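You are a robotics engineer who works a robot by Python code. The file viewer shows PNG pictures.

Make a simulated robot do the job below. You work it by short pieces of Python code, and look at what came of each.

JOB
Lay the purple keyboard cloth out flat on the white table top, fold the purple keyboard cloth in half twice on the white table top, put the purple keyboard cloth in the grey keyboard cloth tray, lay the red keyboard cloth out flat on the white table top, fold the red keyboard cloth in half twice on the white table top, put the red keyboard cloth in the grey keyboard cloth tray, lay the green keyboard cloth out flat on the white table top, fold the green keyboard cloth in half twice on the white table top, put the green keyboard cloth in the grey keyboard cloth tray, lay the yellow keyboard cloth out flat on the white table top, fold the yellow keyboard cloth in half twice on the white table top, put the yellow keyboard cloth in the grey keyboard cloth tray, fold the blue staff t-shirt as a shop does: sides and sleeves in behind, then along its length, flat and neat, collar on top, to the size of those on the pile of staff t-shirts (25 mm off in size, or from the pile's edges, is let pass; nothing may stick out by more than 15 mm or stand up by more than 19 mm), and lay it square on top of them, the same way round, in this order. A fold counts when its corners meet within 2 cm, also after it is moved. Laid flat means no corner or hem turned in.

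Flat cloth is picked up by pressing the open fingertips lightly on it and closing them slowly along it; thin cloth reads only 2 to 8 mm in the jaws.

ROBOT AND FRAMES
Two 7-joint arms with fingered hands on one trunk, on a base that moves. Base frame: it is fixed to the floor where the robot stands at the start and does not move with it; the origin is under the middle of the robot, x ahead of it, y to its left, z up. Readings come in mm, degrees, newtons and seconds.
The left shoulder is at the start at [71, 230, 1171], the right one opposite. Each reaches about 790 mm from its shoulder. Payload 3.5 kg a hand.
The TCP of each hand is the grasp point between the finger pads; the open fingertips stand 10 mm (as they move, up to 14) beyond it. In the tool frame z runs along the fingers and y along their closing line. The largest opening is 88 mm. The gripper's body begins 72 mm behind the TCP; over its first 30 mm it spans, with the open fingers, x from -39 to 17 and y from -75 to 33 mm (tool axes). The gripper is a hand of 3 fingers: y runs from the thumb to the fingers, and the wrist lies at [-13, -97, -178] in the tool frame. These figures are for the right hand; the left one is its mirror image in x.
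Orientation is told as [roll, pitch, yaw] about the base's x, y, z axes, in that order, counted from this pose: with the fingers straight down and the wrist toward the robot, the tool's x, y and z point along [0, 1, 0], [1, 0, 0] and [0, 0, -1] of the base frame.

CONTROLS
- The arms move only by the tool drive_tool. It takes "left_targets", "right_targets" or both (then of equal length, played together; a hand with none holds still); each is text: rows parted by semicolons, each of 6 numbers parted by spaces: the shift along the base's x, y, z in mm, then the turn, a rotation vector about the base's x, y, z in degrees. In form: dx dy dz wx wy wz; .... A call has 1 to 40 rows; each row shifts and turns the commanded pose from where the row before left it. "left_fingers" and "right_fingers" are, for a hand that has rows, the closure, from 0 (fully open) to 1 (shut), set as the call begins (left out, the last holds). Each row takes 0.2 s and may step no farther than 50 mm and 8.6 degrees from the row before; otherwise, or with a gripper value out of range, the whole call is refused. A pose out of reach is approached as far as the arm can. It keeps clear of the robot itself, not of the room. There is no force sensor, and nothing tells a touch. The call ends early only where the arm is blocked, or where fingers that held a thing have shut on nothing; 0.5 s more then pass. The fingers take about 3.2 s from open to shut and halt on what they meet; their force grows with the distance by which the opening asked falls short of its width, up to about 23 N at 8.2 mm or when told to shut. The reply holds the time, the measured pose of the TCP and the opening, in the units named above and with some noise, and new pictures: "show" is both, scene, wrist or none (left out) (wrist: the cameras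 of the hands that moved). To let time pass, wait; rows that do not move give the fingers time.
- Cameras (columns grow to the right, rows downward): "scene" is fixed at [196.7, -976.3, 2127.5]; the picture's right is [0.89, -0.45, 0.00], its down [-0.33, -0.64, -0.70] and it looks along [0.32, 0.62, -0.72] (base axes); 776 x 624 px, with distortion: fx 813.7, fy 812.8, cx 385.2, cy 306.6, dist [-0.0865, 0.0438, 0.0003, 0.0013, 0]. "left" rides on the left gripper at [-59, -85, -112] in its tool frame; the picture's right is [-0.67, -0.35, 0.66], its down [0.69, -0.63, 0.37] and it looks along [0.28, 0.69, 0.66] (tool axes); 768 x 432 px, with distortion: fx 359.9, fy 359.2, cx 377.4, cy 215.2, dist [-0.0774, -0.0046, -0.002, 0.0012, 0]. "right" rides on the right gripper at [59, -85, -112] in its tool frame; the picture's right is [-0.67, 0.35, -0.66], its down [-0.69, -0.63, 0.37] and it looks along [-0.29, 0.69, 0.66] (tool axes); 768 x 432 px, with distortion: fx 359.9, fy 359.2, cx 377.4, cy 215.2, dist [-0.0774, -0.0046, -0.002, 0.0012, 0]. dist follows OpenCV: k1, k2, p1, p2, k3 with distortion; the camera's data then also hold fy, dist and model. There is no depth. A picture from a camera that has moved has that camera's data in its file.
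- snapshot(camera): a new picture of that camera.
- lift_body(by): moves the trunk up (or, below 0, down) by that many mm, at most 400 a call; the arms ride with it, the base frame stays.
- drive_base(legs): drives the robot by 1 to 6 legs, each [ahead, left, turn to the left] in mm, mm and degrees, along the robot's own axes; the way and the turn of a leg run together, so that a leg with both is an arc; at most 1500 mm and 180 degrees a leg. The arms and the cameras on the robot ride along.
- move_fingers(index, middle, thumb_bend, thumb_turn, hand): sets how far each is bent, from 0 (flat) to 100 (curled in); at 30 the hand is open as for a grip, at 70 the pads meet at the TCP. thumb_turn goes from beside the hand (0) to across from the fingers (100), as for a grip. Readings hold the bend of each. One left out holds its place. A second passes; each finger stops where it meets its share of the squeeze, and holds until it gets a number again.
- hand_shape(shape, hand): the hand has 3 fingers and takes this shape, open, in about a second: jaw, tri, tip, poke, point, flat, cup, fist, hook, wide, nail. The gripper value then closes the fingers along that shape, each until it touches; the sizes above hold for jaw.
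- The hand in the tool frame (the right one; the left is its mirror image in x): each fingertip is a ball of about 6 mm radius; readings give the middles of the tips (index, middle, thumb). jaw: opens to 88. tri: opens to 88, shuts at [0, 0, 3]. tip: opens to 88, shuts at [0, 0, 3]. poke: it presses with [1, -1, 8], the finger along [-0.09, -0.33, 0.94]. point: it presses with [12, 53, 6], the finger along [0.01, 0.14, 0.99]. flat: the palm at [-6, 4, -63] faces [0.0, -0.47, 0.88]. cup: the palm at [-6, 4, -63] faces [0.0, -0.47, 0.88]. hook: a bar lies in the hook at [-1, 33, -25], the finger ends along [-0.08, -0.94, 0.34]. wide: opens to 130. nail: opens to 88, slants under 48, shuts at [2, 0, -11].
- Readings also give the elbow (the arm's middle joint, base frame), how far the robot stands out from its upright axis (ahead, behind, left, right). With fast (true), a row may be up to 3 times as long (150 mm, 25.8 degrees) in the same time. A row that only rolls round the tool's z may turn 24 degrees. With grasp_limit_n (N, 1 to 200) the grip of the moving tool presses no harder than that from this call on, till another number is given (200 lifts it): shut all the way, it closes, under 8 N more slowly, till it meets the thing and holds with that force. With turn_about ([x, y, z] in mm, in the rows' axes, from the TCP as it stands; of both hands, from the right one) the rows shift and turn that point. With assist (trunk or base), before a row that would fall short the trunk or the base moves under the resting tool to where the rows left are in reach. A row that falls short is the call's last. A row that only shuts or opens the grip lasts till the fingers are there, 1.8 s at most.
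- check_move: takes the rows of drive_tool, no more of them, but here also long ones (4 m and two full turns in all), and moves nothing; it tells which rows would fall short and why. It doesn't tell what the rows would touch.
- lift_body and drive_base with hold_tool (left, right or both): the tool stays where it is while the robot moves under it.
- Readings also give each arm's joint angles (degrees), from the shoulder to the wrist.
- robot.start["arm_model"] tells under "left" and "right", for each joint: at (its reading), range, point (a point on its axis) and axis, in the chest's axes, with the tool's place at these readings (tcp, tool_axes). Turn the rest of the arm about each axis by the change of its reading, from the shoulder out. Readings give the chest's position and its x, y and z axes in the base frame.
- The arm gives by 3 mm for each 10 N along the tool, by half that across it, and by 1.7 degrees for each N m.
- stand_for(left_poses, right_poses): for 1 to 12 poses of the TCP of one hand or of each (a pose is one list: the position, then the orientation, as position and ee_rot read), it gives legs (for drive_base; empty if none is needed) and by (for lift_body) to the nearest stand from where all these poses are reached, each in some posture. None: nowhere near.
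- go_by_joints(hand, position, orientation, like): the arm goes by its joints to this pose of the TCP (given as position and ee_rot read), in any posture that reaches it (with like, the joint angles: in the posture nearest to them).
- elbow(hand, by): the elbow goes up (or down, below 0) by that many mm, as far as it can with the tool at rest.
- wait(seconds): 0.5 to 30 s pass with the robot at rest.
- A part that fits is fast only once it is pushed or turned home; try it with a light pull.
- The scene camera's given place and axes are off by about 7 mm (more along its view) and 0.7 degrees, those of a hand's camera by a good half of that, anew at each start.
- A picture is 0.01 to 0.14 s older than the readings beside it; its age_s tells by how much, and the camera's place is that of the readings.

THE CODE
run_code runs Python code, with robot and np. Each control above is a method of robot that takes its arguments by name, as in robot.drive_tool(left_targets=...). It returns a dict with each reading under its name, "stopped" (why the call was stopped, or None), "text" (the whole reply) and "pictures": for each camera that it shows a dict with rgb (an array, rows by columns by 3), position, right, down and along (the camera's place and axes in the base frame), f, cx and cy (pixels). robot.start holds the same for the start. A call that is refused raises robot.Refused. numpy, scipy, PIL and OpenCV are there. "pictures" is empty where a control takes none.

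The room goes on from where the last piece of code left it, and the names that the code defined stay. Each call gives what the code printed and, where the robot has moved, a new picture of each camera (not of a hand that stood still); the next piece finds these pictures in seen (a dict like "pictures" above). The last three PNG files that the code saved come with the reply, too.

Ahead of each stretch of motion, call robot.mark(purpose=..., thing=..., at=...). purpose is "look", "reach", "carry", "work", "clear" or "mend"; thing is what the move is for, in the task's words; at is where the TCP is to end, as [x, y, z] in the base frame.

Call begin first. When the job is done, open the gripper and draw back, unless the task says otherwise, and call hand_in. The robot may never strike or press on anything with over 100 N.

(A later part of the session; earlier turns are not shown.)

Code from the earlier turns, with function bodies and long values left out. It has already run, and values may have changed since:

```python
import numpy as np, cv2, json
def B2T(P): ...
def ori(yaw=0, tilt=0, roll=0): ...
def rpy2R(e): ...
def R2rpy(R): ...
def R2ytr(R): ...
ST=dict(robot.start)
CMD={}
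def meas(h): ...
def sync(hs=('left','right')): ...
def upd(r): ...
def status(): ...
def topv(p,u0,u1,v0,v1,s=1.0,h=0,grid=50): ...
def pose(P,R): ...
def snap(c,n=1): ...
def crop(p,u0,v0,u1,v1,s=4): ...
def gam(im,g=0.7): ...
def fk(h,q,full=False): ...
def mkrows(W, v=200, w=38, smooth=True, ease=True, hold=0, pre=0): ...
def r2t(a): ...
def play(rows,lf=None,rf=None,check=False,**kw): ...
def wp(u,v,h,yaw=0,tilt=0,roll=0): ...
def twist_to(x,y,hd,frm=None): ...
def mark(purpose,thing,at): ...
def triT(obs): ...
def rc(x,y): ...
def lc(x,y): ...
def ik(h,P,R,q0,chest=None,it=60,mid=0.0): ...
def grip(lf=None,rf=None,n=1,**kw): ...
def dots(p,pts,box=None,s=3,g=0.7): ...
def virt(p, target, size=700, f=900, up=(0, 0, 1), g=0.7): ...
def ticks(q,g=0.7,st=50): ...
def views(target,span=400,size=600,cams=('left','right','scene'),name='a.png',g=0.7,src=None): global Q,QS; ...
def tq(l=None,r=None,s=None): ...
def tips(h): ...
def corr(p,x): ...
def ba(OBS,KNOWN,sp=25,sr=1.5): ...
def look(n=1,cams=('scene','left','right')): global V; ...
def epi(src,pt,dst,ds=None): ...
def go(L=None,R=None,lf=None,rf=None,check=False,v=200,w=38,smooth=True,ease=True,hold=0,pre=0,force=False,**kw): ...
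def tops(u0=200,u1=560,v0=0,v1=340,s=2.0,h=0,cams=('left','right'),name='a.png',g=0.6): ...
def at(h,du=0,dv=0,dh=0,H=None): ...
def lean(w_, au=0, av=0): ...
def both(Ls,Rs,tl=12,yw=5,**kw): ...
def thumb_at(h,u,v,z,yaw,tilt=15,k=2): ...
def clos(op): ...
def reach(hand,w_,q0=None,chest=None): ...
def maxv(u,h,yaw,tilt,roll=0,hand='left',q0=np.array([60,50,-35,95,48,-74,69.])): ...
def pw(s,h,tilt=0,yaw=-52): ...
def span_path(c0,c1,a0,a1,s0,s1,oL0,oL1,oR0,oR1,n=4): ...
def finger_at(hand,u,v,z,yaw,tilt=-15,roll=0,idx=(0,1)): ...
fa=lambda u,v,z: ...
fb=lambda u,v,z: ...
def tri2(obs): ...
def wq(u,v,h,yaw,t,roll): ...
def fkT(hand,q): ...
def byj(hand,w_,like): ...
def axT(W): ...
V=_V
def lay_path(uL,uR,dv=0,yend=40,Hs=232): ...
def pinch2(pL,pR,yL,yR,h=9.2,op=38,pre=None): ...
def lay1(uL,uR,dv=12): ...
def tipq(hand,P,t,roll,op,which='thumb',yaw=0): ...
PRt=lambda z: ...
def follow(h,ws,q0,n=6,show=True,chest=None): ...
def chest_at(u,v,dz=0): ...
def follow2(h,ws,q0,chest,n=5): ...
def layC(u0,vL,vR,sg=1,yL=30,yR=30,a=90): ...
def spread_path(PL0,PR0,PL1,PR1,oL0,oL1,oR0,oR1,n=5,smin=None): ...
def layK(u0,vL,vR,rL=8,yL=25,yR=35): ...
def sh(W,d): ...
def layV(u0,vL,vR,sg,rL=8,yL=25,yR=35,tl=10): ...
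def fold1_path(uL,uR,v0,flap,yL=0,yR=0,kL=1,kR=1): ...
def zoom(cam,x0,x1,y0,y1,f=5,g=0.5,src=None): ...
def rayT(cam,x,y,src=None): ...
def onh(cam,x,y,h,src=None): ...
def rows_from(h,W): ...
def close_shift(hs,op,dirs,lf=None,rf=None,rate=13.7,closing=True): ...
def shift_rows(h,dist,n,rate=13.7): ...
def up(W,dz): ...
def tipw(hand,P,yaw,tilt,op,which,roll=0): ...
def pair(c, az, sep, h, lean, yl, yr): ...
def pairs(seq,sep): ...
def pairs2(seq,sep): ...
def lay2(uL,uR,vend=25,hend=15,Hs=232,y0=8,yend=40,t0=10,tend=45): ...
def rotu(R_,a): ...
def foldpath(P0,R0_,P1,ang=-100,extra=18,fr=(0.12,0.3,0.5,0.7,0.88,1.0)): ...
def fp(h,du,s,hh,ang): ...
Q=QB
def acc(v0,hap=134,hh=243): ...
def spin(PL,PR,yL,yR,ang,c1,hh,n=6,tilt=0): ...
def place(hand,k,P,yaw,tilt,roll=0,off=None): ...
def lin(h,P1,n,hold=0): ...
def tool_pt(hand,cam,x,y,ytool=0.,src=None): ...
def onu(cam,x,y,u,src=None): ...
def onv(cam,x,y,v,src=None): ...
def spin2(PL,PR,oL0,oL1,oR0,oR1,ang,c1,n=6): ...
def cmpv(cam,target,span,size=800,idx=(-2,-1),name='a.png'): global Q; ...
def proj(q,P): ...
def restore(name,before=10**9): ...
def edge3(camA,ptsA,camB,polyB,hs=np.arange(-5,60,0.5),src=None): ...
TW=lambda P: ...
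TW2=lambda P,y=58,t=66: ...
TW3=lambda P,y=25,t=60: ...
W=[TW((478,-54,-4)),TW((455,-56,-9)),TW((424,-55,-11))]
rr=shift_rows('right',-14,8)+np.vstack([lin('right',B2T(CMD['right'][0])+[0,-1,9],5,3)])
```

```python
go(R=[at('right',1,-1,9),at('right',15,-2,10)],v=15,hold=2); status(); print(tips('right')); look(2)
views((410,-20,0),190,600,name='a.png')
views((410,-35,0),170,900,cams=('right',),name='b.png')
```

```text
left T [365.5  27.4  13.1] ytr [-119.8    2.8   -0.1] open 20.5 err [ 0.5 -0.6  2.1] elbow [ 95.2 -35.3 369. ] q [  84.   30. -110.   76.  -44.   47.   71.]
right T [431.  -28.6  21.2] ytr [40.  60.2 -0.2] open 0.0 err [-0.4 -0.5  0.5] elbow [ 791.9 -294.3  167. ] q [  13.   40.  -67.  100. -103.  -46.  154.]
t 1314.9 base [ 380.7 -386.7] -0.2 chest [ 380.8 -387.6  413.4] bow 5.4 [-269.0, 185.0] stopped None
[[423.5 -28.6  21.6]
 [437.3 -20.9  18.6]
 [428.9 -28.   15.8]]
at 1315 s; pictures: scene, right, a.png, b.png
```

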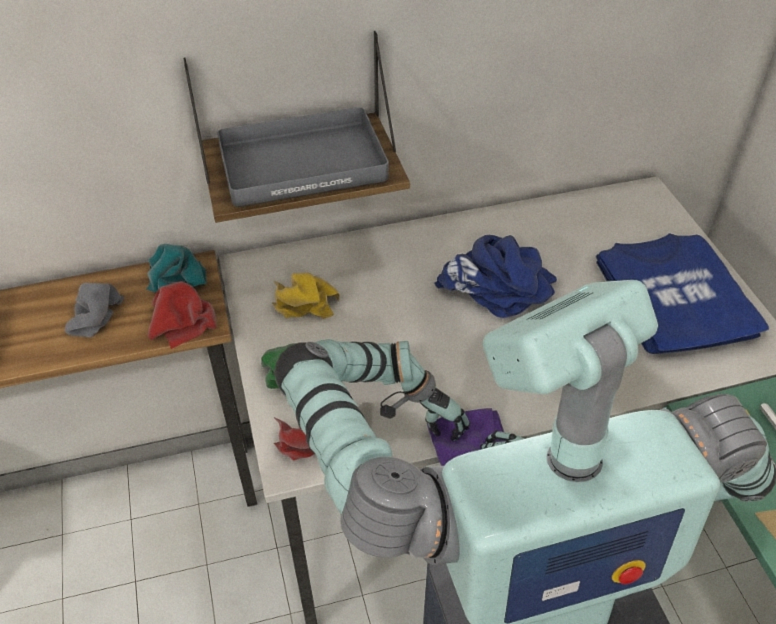

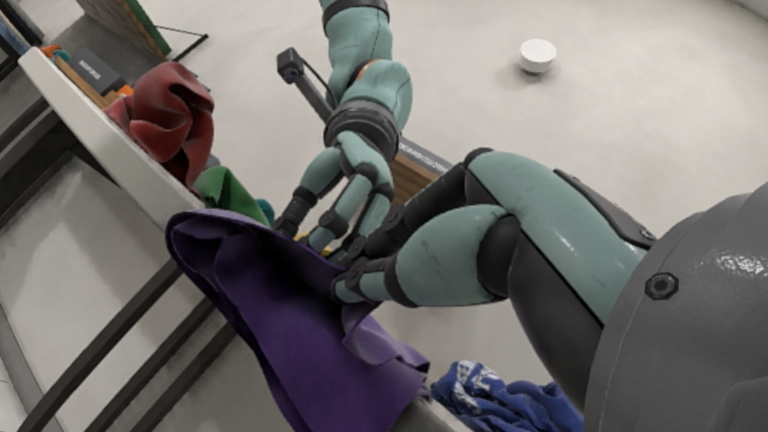

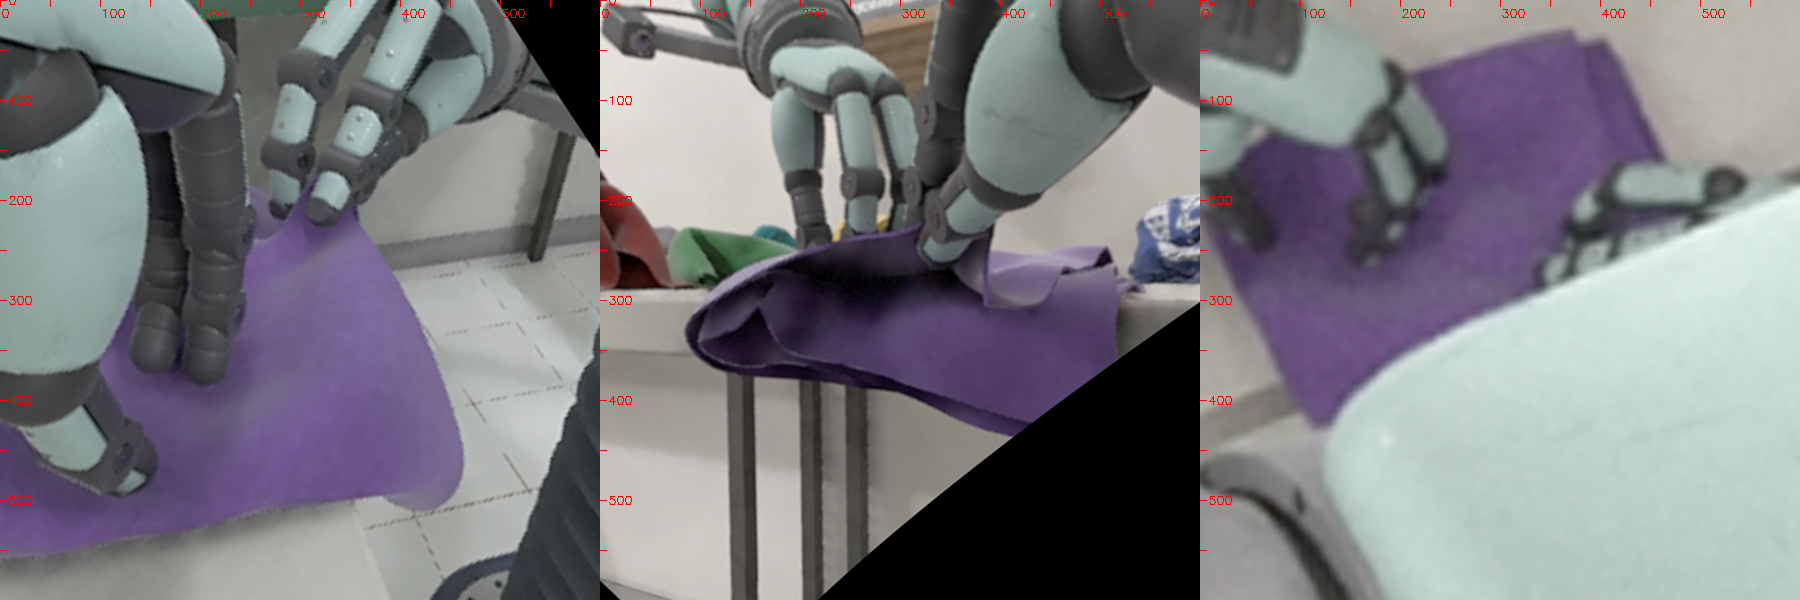

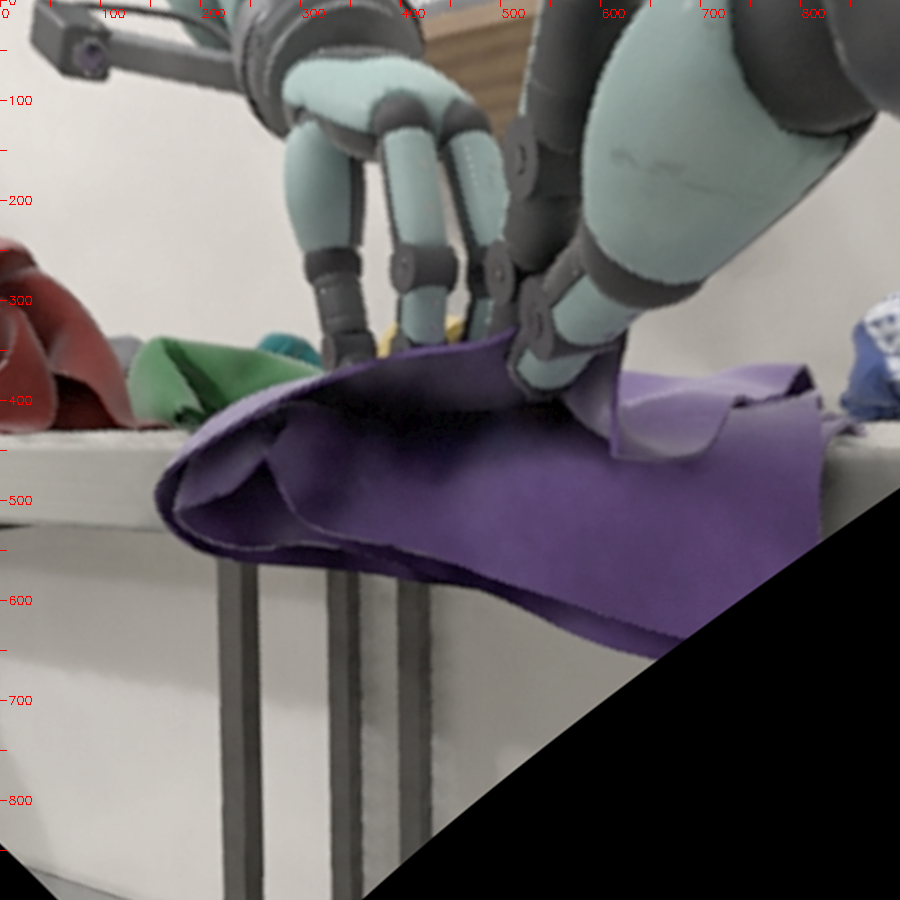

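```python
go(R=[at('right',-1,-9,-4),at('right',-3,-16,-13)],v=15,hold=1)
upd(robot.move_fingers(index=48,middle=48,hand='right')); print(tips('right')); look(1)
views((410,-35,0),170,900,cams=('right',),name='a.png')
```

```text
[[409.5 -30.8  38.9]
 [424.8 -25.4  31.6]
 [422.9 -43.1  36.9]]
at 1318 s; pictures: scene, right, a.png
```

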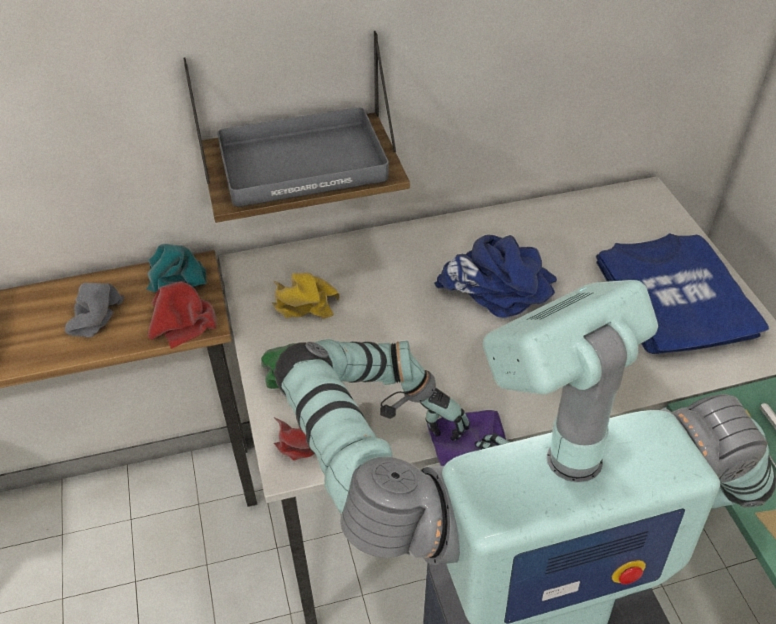

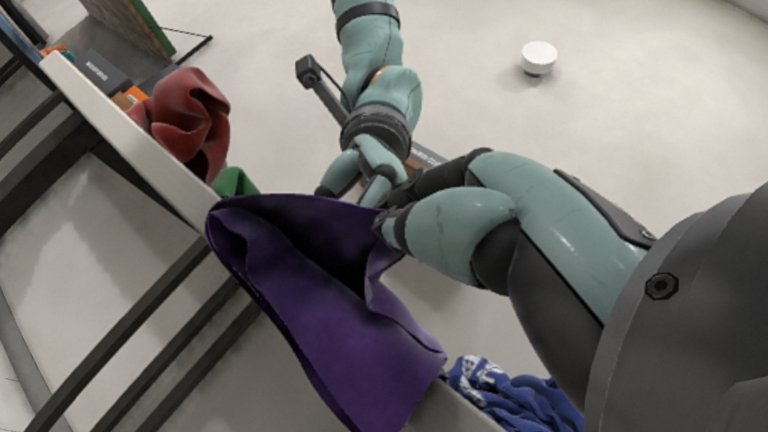

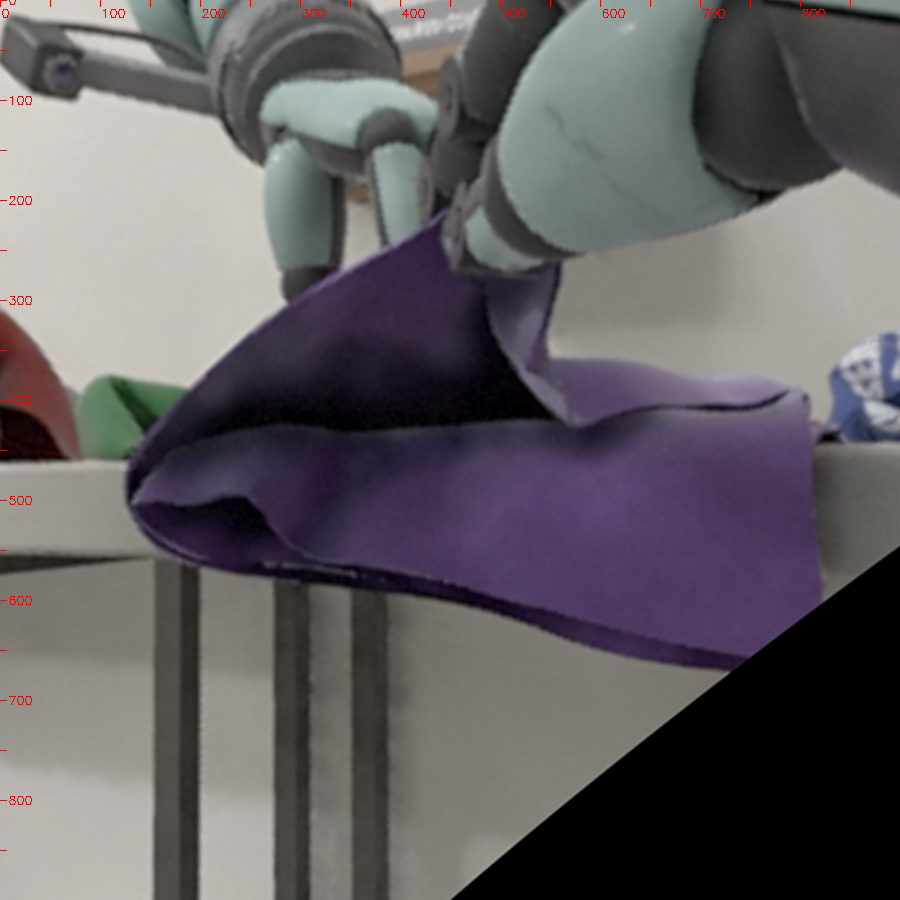

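```python
go(R=[at('right',5,-2,-14),at('right',9,-3,-30)],v=25,hold=1); print(tips('right'), ST['right_fingers'] if 'right_fingers' in ST else [k for k in ST if k.startswith('right')])
look(1); views((410,-35,0),170,850,cams=('right',),name='b.png')
upd(robot.move_fingers(thumb_bend=70,hand='right')); print(tips('right')); look(1)
views((410,-35,0),170,850,cams=('right',),name='a.png')
```

```text
[[418.1 -36.    8.9]
 [432.  -28.    3.1]
 [431.2 -46.1   7. ]] ['right_position', 'right_ee_rot', 'right_opening', 'right_shape', 'right_bend', 'right_fingertips', 'right_joint angles', 'right_elbow', "right joints allow a turn about the tool's z of"]
[[421.1 -37.    2.3]
 [432.1 -28.2   3. ]
 [438.1 -45.4 -24.3]]
at 1322 s; pictures: scene, right, b.png, a.png
```

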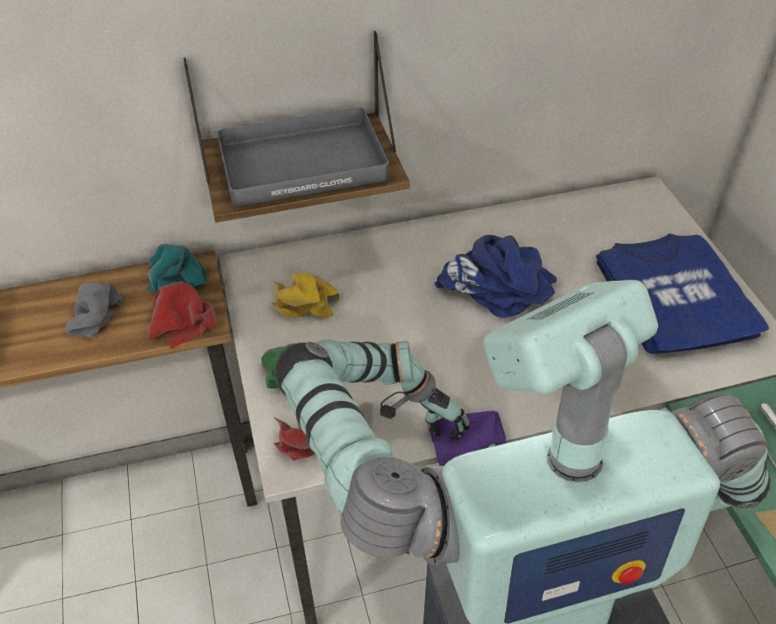

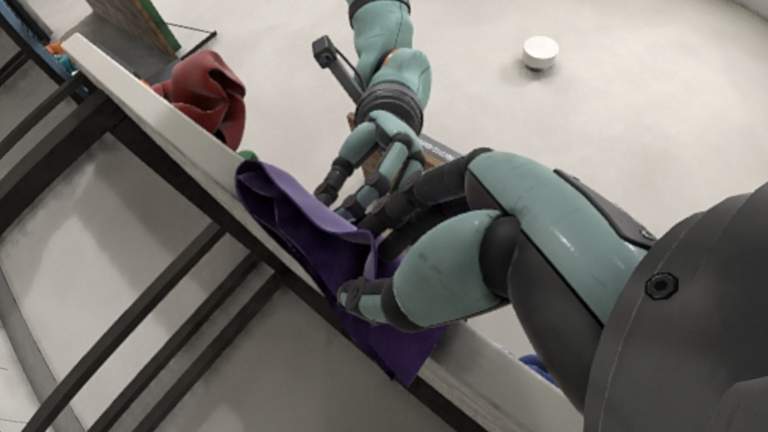

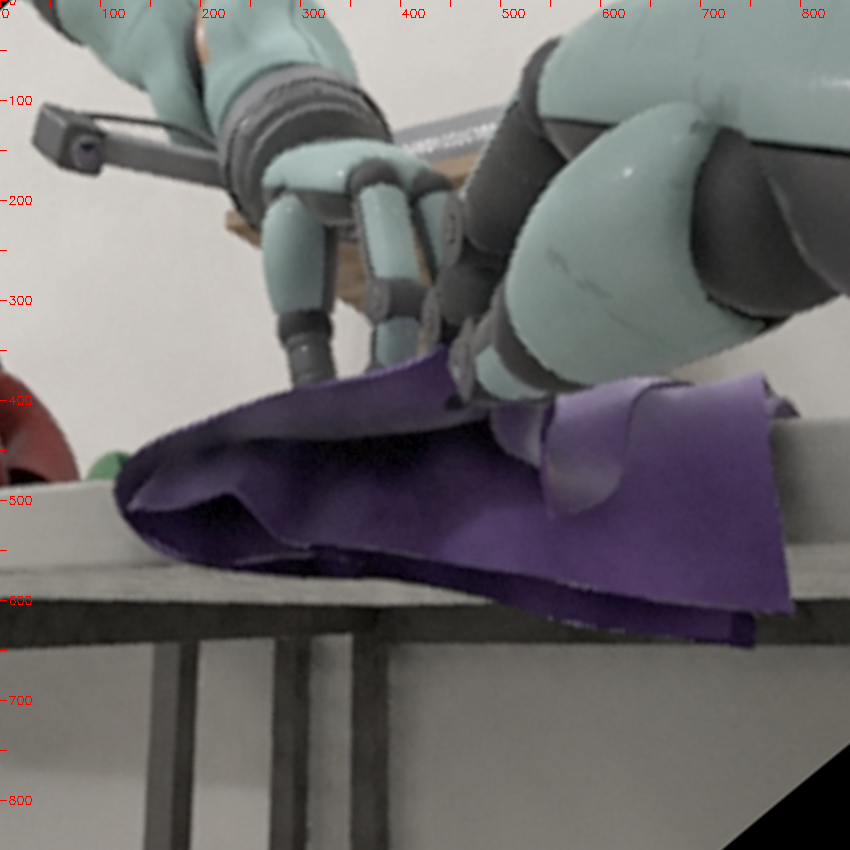

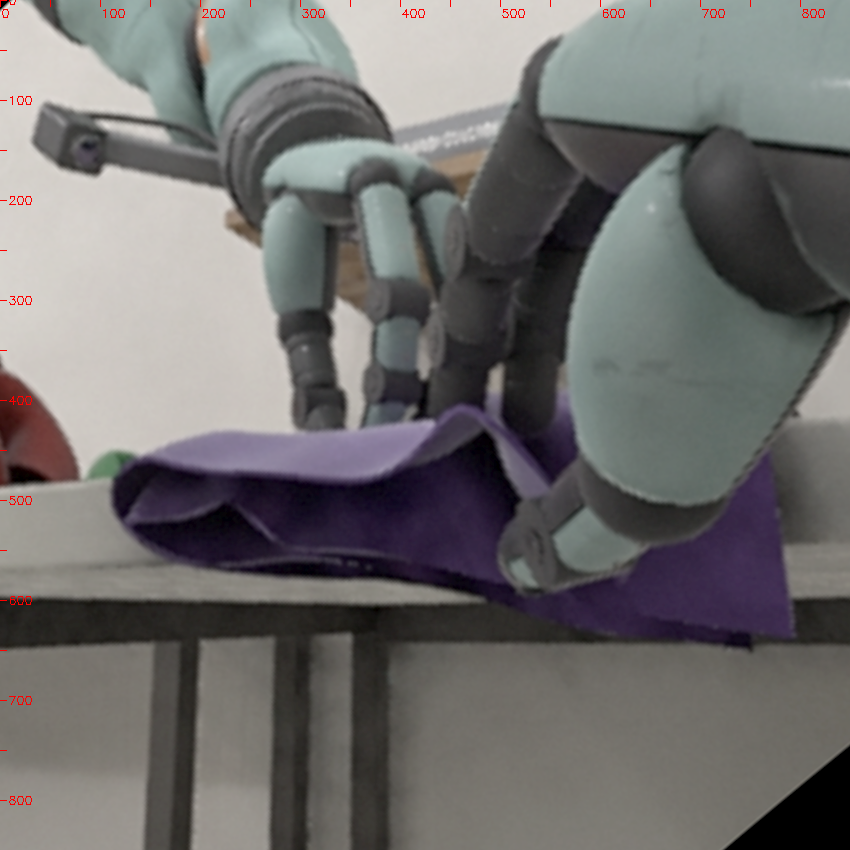

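```python
mark('clear','purple keyboard cloth',(515,-35,55))
go(R=[at('right',22,-3,0),at('right',55,-6,3),at('right',75,-8,20),wp(515,-40,55,35,35)],v=50,w=20)
go(L=wp(366,40,11,-114,3),R=at('right'),rf=clos(50),v=15,w=6,hold=6)
status(); look(2); Va=V
views((440,5,0),200,850,cams=('right','scene'),name='a.png'); Qa=dict(Q)
```

```text
left T [365.9  39.5  13.3] ytr [-114.     2.9    0.1] open 21.2 err [-0.1 -0.5  2.3] elbow [ 91.3 -36.1 369. ] q [  83.   31. -109.   75.  -43.   43.   75.]
right T [515.  -40.6  55.3] ytr [35.2 35.4 -0.3] open 50.3 err [-0.  -0.6  0.3] elbow [ 866.5 -318.5  236. ] q [  7.  59. -55. 128. -38. -32.  94.]
t 1328.5 base [ 380.7 -386.7] -0.2 chest [ 381.  -388.1  413.3] bow 5.4 [-269.0, 185.0] stopped None
at 1329 s; pictures: scene, right, left, a.png
```

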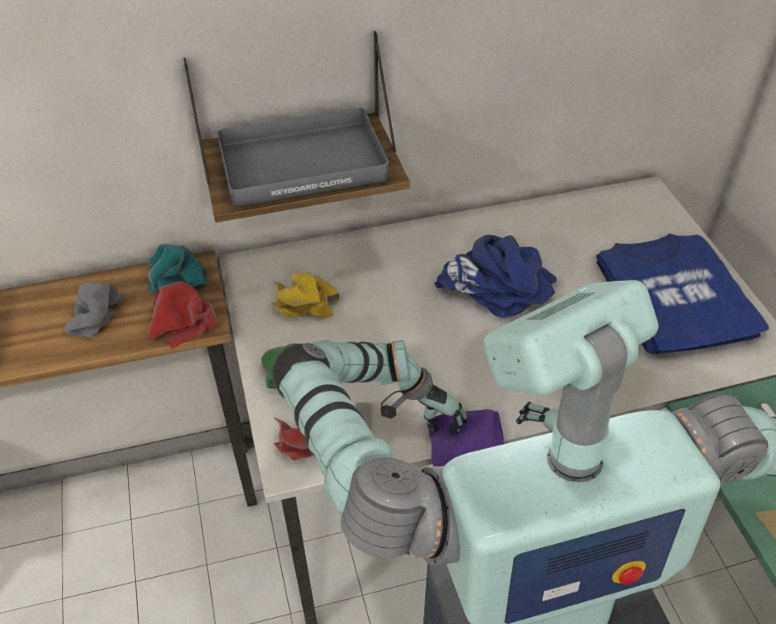

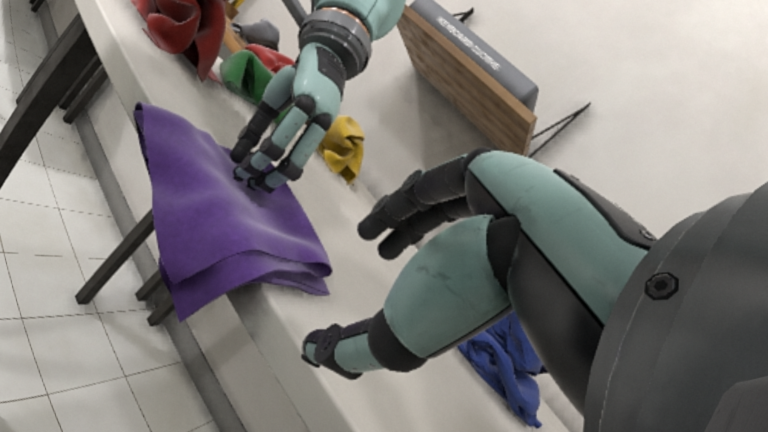

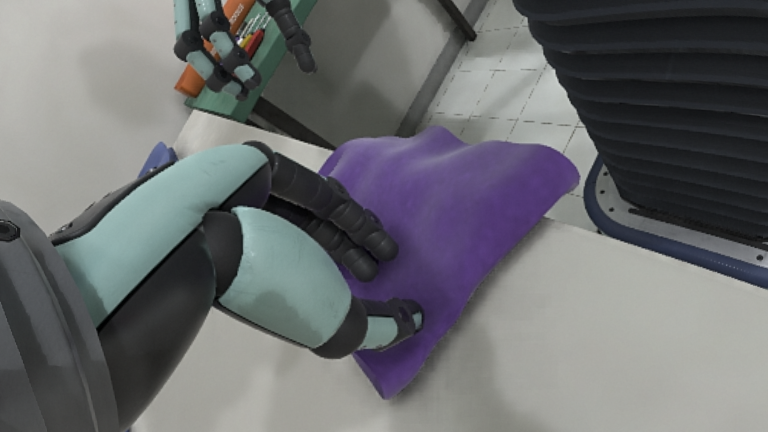

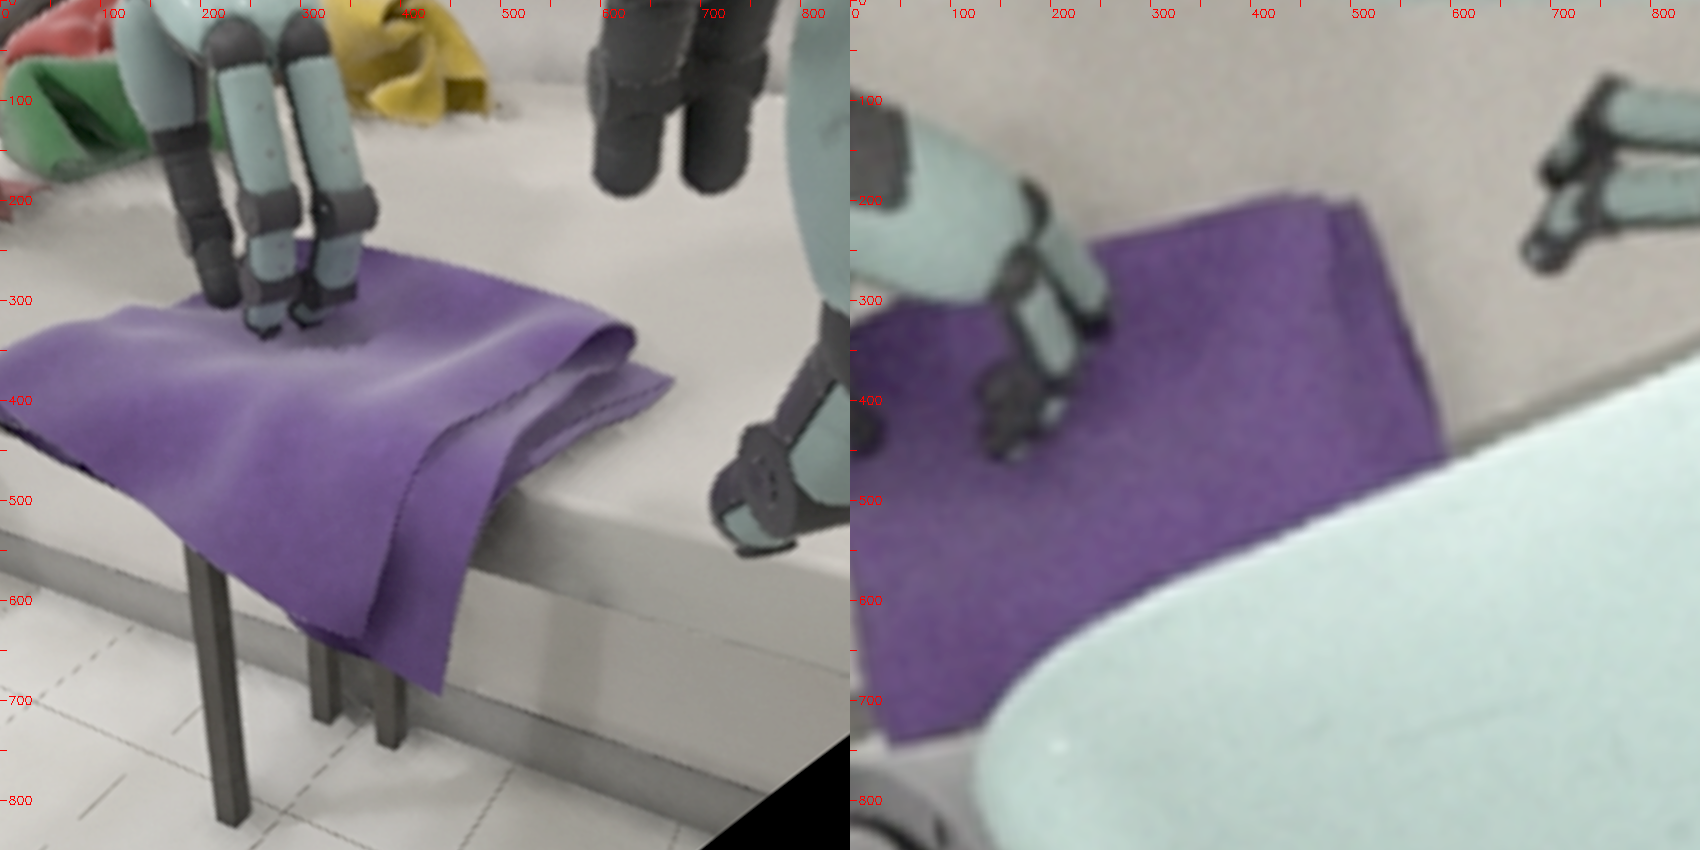

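```python
go(R=[wp(522,-36,30,38,48),wp(522,-34,2,40,60)],v=70,w=22,hold=2)
status(); look(2)
views((430,-30,-10),170,900,cams=('right',),name='a.png')
```

```text
left T [365.9  39.5  13.3] ytr [-114.     2.9    0.1] open 20.9 err [-0.1 -0.5  2.3] elbow [ 91.3 -36.1 369. ] q [  83.   31. -109.   75.  -43.   43.   75.]
right T [522.  -35.3   2.1] ytr [39.8 60.1 -0. ] open 50.3 err [ 0.  -1.3  0.1] elbow [ 838.1 -285.6  211. ] q [  16.   52.  -74.   96. -103.  -61.  172.]
t 1330.5 base [ 380.7 -386.7] -0.2 chest [ 381.  -388.2  413.9] bow 5.3 [-269.0, 185.0] stopped None
at 1331 s; pictures: scene, right, a.png
```

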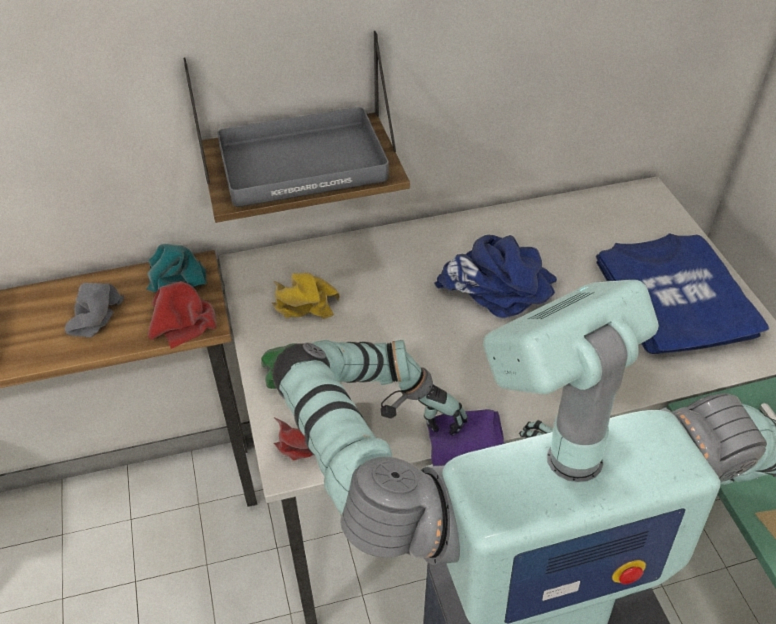

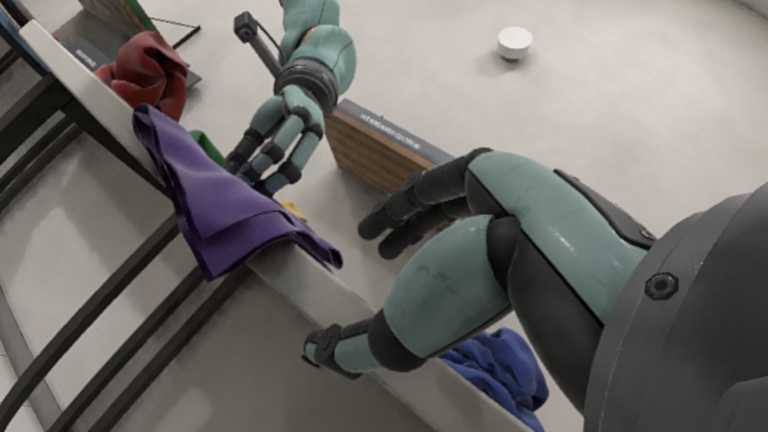

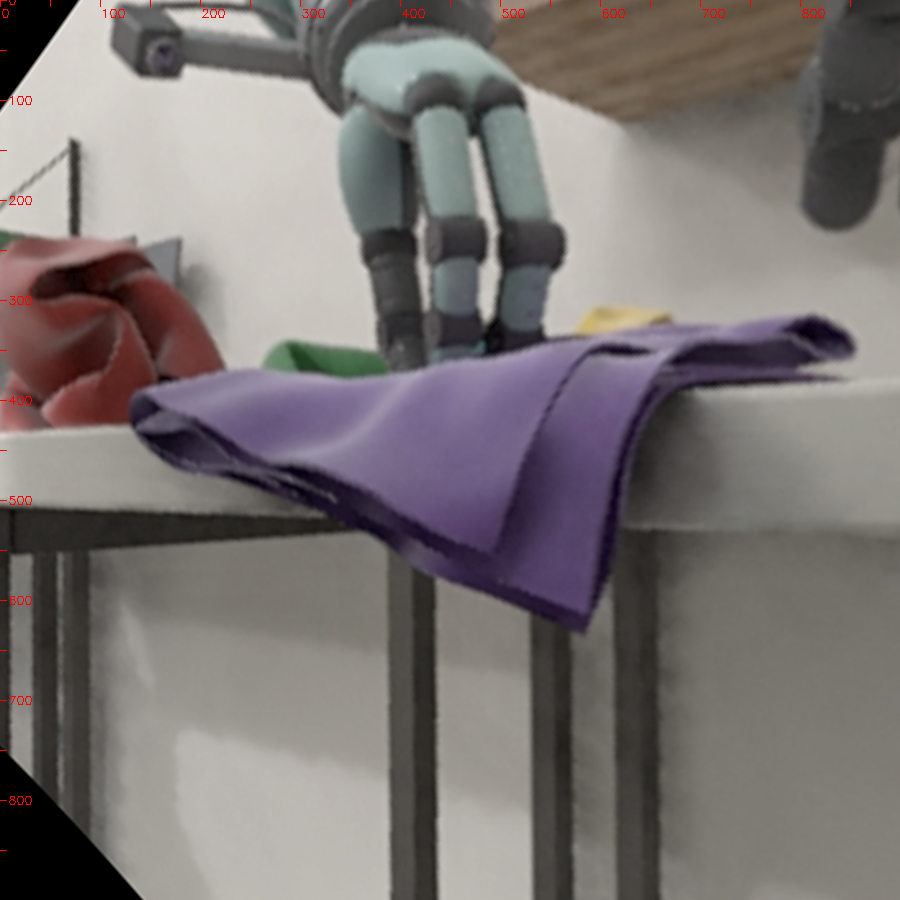

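```python
for nm,a,b in [('L4',(362,640),(494,554)),('L3',(441,694),(586,614)),('farbottom',(674,380),(850,380)),('fartop',(636,335),(853,352))]:
    print(nm,triT([(Qa['right'],*a),(Q['right'],*b)]))
for v_ in (-25,-30,-35): print(onv('right',584,632,v_,Q).round(1))
print([onh('scene',*p,hh,Qa).round(0) for p,hh in [((40,748),3),((508,202),3),((472,200),12),((600,455),3)]])
```

```text
L4 (array([450.4, -41.3, -27.9]), [0.1, 0.1])
L3 (array([467.6, -39. , -36.6]), [0.2, 0.2])
farbottom (array([483.4,  40.3,   6.2]), [5.1, 5.1])
fartop (array([473.3,  55.3,  12.3]), [0.5, 0.5])
[457.1 -25.  -42.1]
[460.6 -30.  -41.2]
[464.2 -35.  -40.3]
[array([320., -37.,   3.]), array([487.,  52.,   3.]), array([476.,  51.,  12.]), array([472., -23.,   3.])]
at 1331 s; pictures: none, as the robot has not moved
```

```python
mark('mend','purple keyboard cloth',(450,42,11))
W=[wp(520,-34,35,40,42),wp(490,0,55,50,18),wp(452,20,35,60,4),wp(452,20,11,60,4)]
if go(R=W,check=True):
    go(R=W,rf=clos(10),v=90,w=30,hold=3); print(tips('right'))
    go(R=wp(450,40,11,70,4),L=wp(366,39,11,-104,3),v=18,w=9,hold=2)
    status(); look(2)
    views((410,10,0),230,600,name='a.png')
```

```text
10 rows: every row is in reach
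[[439.5  20.6  10.5]
 [445.9  32.4  11. ]
 [460.6  14.   11.2]]
left T [365.5  38.6  13.5] ytr [-104.     2.8    0.3] open 20.4 err [-0.5 -0.4  2.5] elbow [ 79.4 -37.6 377. ] q [  84.   33. -111.   82.  -40.   31.   87.]
right T [448.8  39.2  14.4] ytr [69.9  4.2  0.1] open 8.5 err [-1.2 -0.8  3.4] elbow [738.9 -55.1 398. ] q [  85.   45. -118.  100.   15.   -7.   72.]
t 1336.7 base [ 380.8 -386.7] -0.2 chest [ 380.4 -387.5  413.9] bow 5.4 [-269.0, 185.0] stopped None
at 1337 s; pictures: scene, right, left, a.png
```

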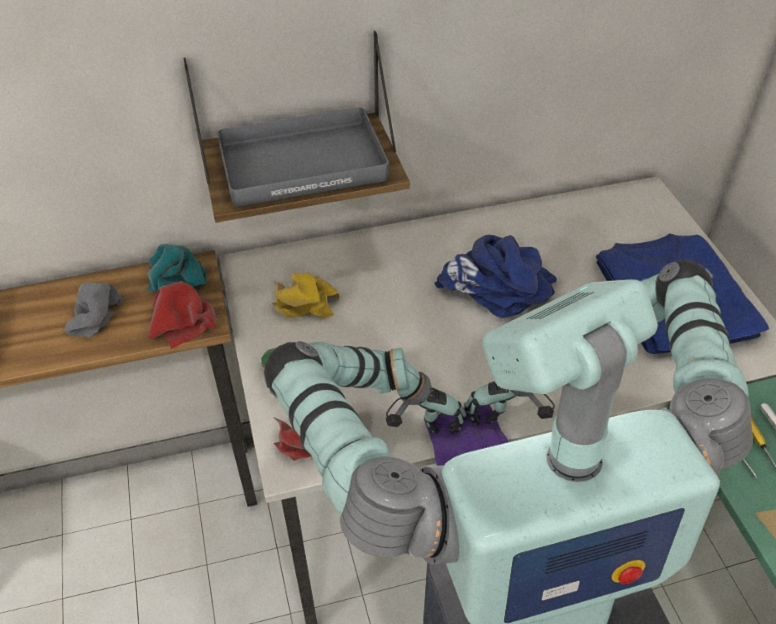

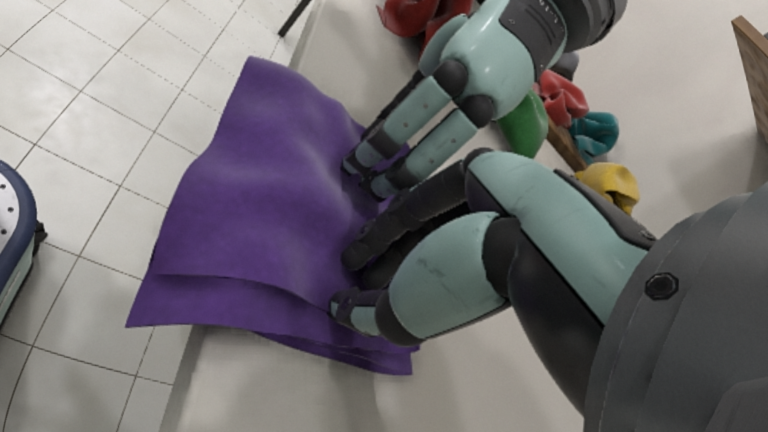

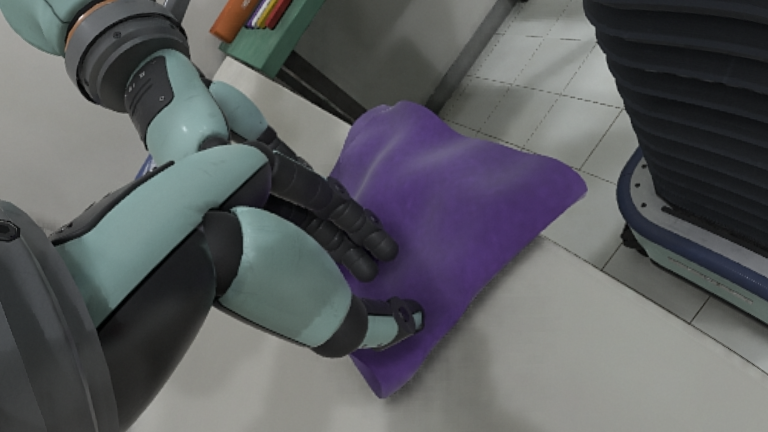

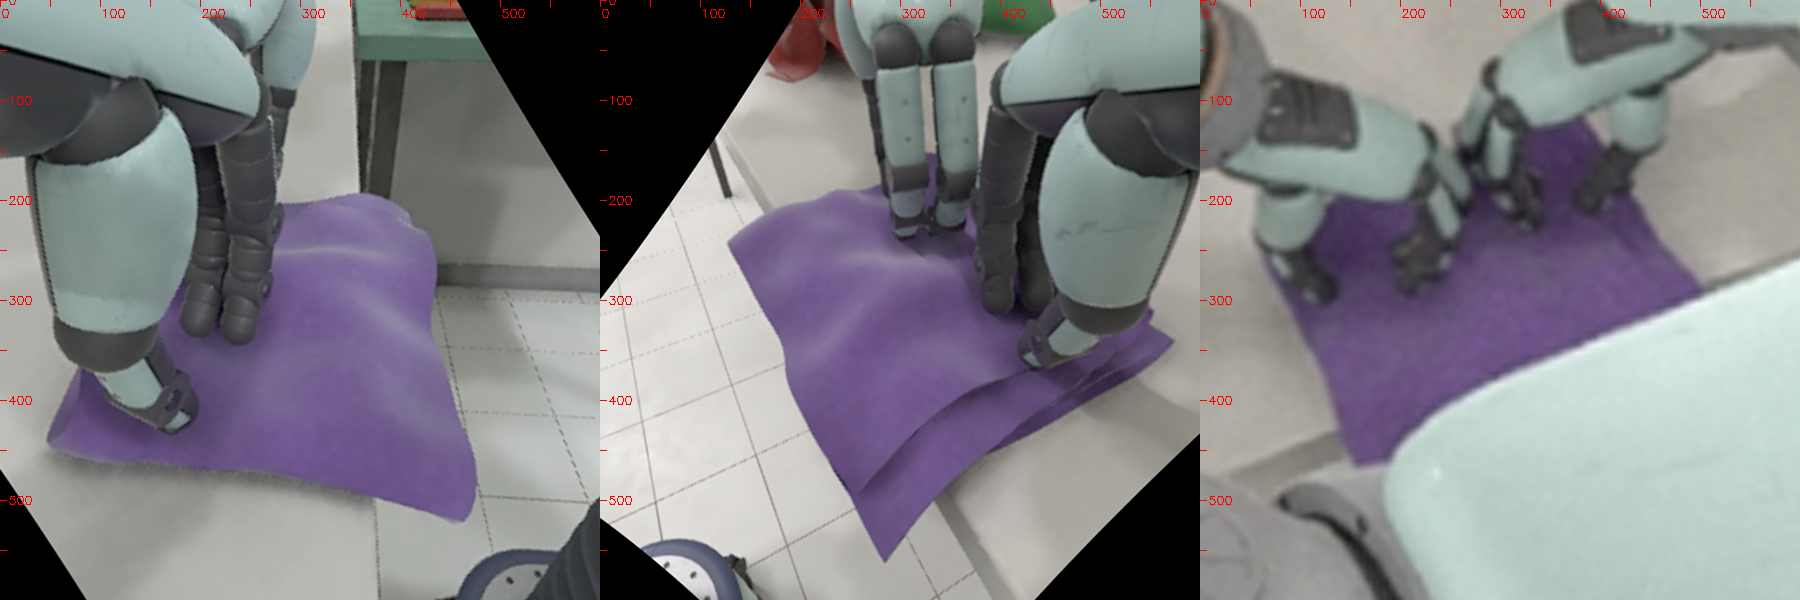

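```python
views((465,0,3),150,850,cams=('right','scene'),name='a.png')
import types
def pts(cam,L,src=None):
    for p in L: print(p,onh(cam,p[0],p[1],p[2],src or Q).round(1))
```

```text
at 1337 s; pictures: a.png
```

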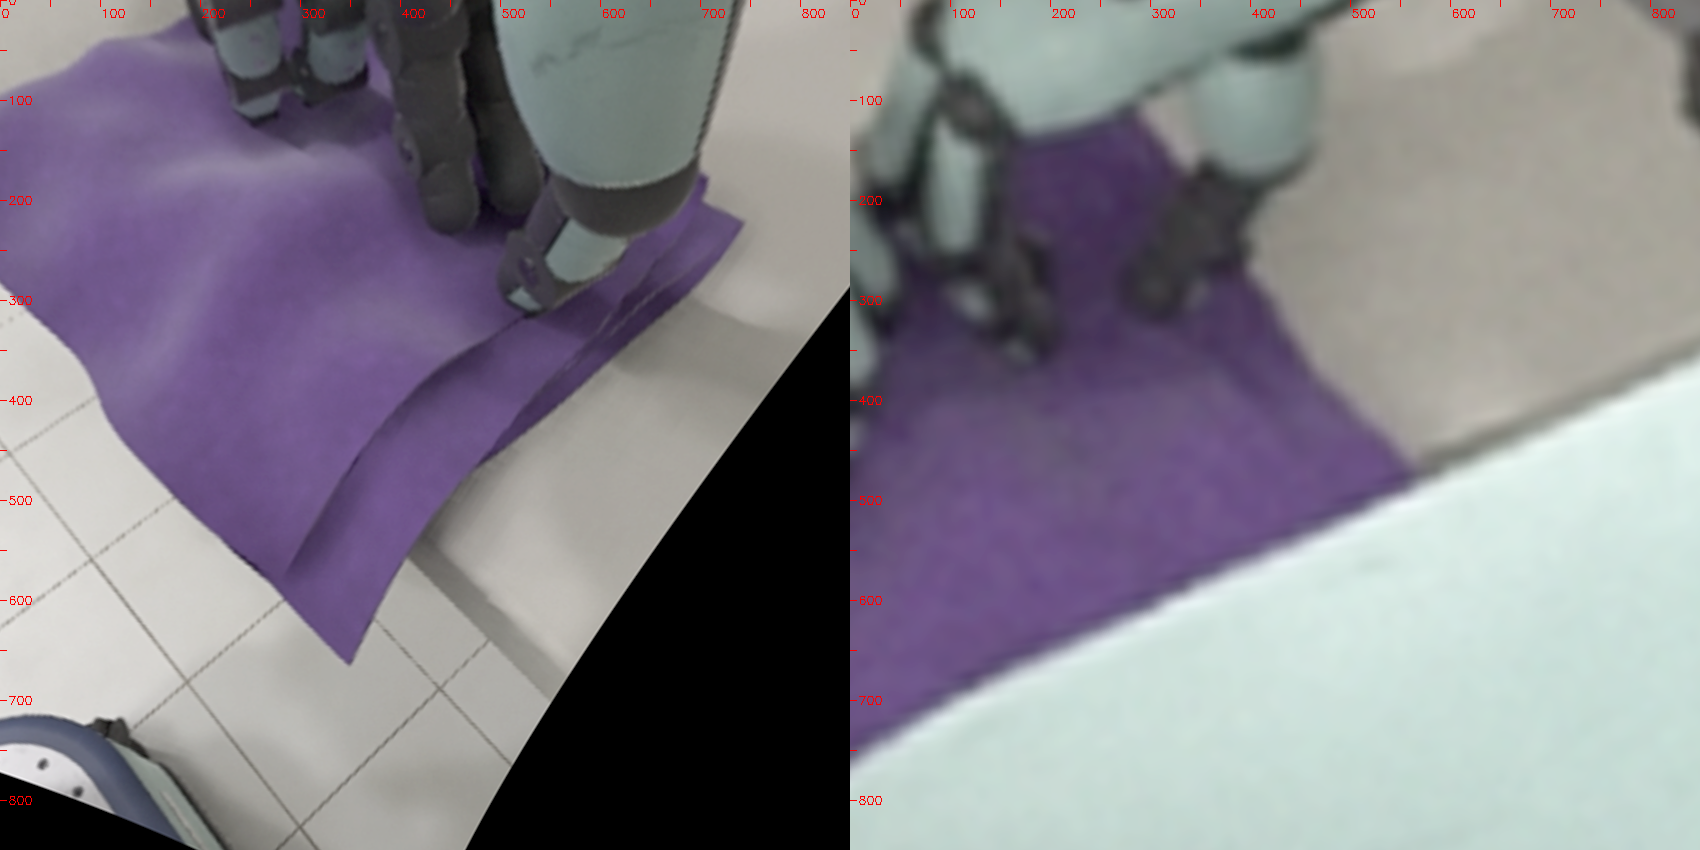

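```python
print('L4'); pts('right',[(285,575,-8),(285,575,-2),(340,480,5),(400,400,10),(460,352,10),(525,318,7)])
print('L3'); pts('right',[(350,664,-10),(350,664,-4),(400,565,2),(440,500,5),(480,465,5),(530,400,6),(600,325,5)])
print('L1'); pts('right',[(520,440,1),(600,365,1),(744,222,1)])
pts('scene',[(570,475,5),(460,370,3)])
```

```text
L4
(285, 575, -8) [465.5 -33.9  -8. ]
(285, 575, -2) [467.8 -34.6  -2. ]
(340, 480, 5) [463.8 -18.4   5. ]
(400, 400, 10) [461.5  -2.5  10. ]
(460, 352, 10) [461.4  11.9  10. ]
(525, 318, 7) [462.7  27.7   7. ]
L3
(350, 664, -10) [484.3 -35.4 -10. ]
(350, 664, -4) [485.8 -36.   -4. ]
(400, 565, 2) [480.8 -20.5   2. ]
(440, 500, 5) [477.9  -8.8   5. ]
(480, 465, 5) [477.9   0.6   5. ]
(530, 400, 6) [475.2  15.7   6. ]
(600, 325, 5) [472.6  38.    5. ]
L1
(520, 440, 1) [478.   10.9   1. ]
(600, 365, 1) [477.2  33.7   1. ]
(744, 222, 1) [474.4  84.    1. ]
(570, 475, 5) [481.5 -22.9   5. ]
(460, 370, 3) [476.2   7.5   3. ]
at 1337 s; pictures: none, as the robot has not moved
```

```python
mark('mend','purple keyboard cloth',(474,-3,8))
go(R=[at('right',3,-2,14),wp(478,10,50,72,18)],v=60,w=25)
upd(robot.hand_shape(shape='poke',hand='right')); upd(robot.wait(seconds=0.8))
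off=ST['right_fingertips'][0]; print(off)
W=[place('right',0,(474,-3,22),75,35,0),place('right',0,(474,-3,7.0),75,35,0)]
go(R=W,v=45,w=20,hold=2); print(tips('right'))
TL=lambda P,y=-40,t=60,op=30: tipw('left',P,y,t,op,'thumb')
W=[at('left',H=35),wp(360,10,62,-75,20),wp(375,-40,45,-50,45),TL((415,-58,-4))]
if go(L=W+[TL((425,-28,-6)),TL((425,-36,12)),TL((445,-36,12))],check=True):
    go(L=W,lf=clos(30),v=100,w=30,hold=2)
    status(); print(tips('left'),tips('right')); look(2)
    views((430,-35,0),150,850,cams=('left','right'),name='a.png')
```

```text
[1.6, 1.3, 2.5]
[[474.1  -3.7   8.2]
 [502.4  -3.   39.5]
 [496.1 -13.6  36.3]]
15 rows: every row is in reach
left T [420.8 -51.8  15.5] ytr [-39.9  59.7  -0.1] open 31.5 err [-0.3 -1.2  0.2] elbow [  27.4 -263.   143. ] q [ 19.  28. -78.  96. -87. -53. 139.]
right T [476.2  -2.4  10.9] ytr [75.1 35.1  0. ] open 0.0 err [-0.6 -0.3  2.6] elbow [ 836.9 -191.9  263. ] q [ 38.  56. -74.  96. -12.  25.  44.]
t 1346.8 base [ 380.7 -386.7] -0.2 chest [ 380.4 -388.2  413.6] bow 5.4 [-269.0, 185.0] stopped None
[[433.5 -44.7  31.7]
 [422.5 -36.1  32.1]
 [414.7 -59.1  -4.2]] [[481.2  -7.7   8.3]
 [501.7  -2.5  40.9]
 [495.4 -13.2  37.7]]
at 1347 s; pictures: scene, right, left, a.png
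```

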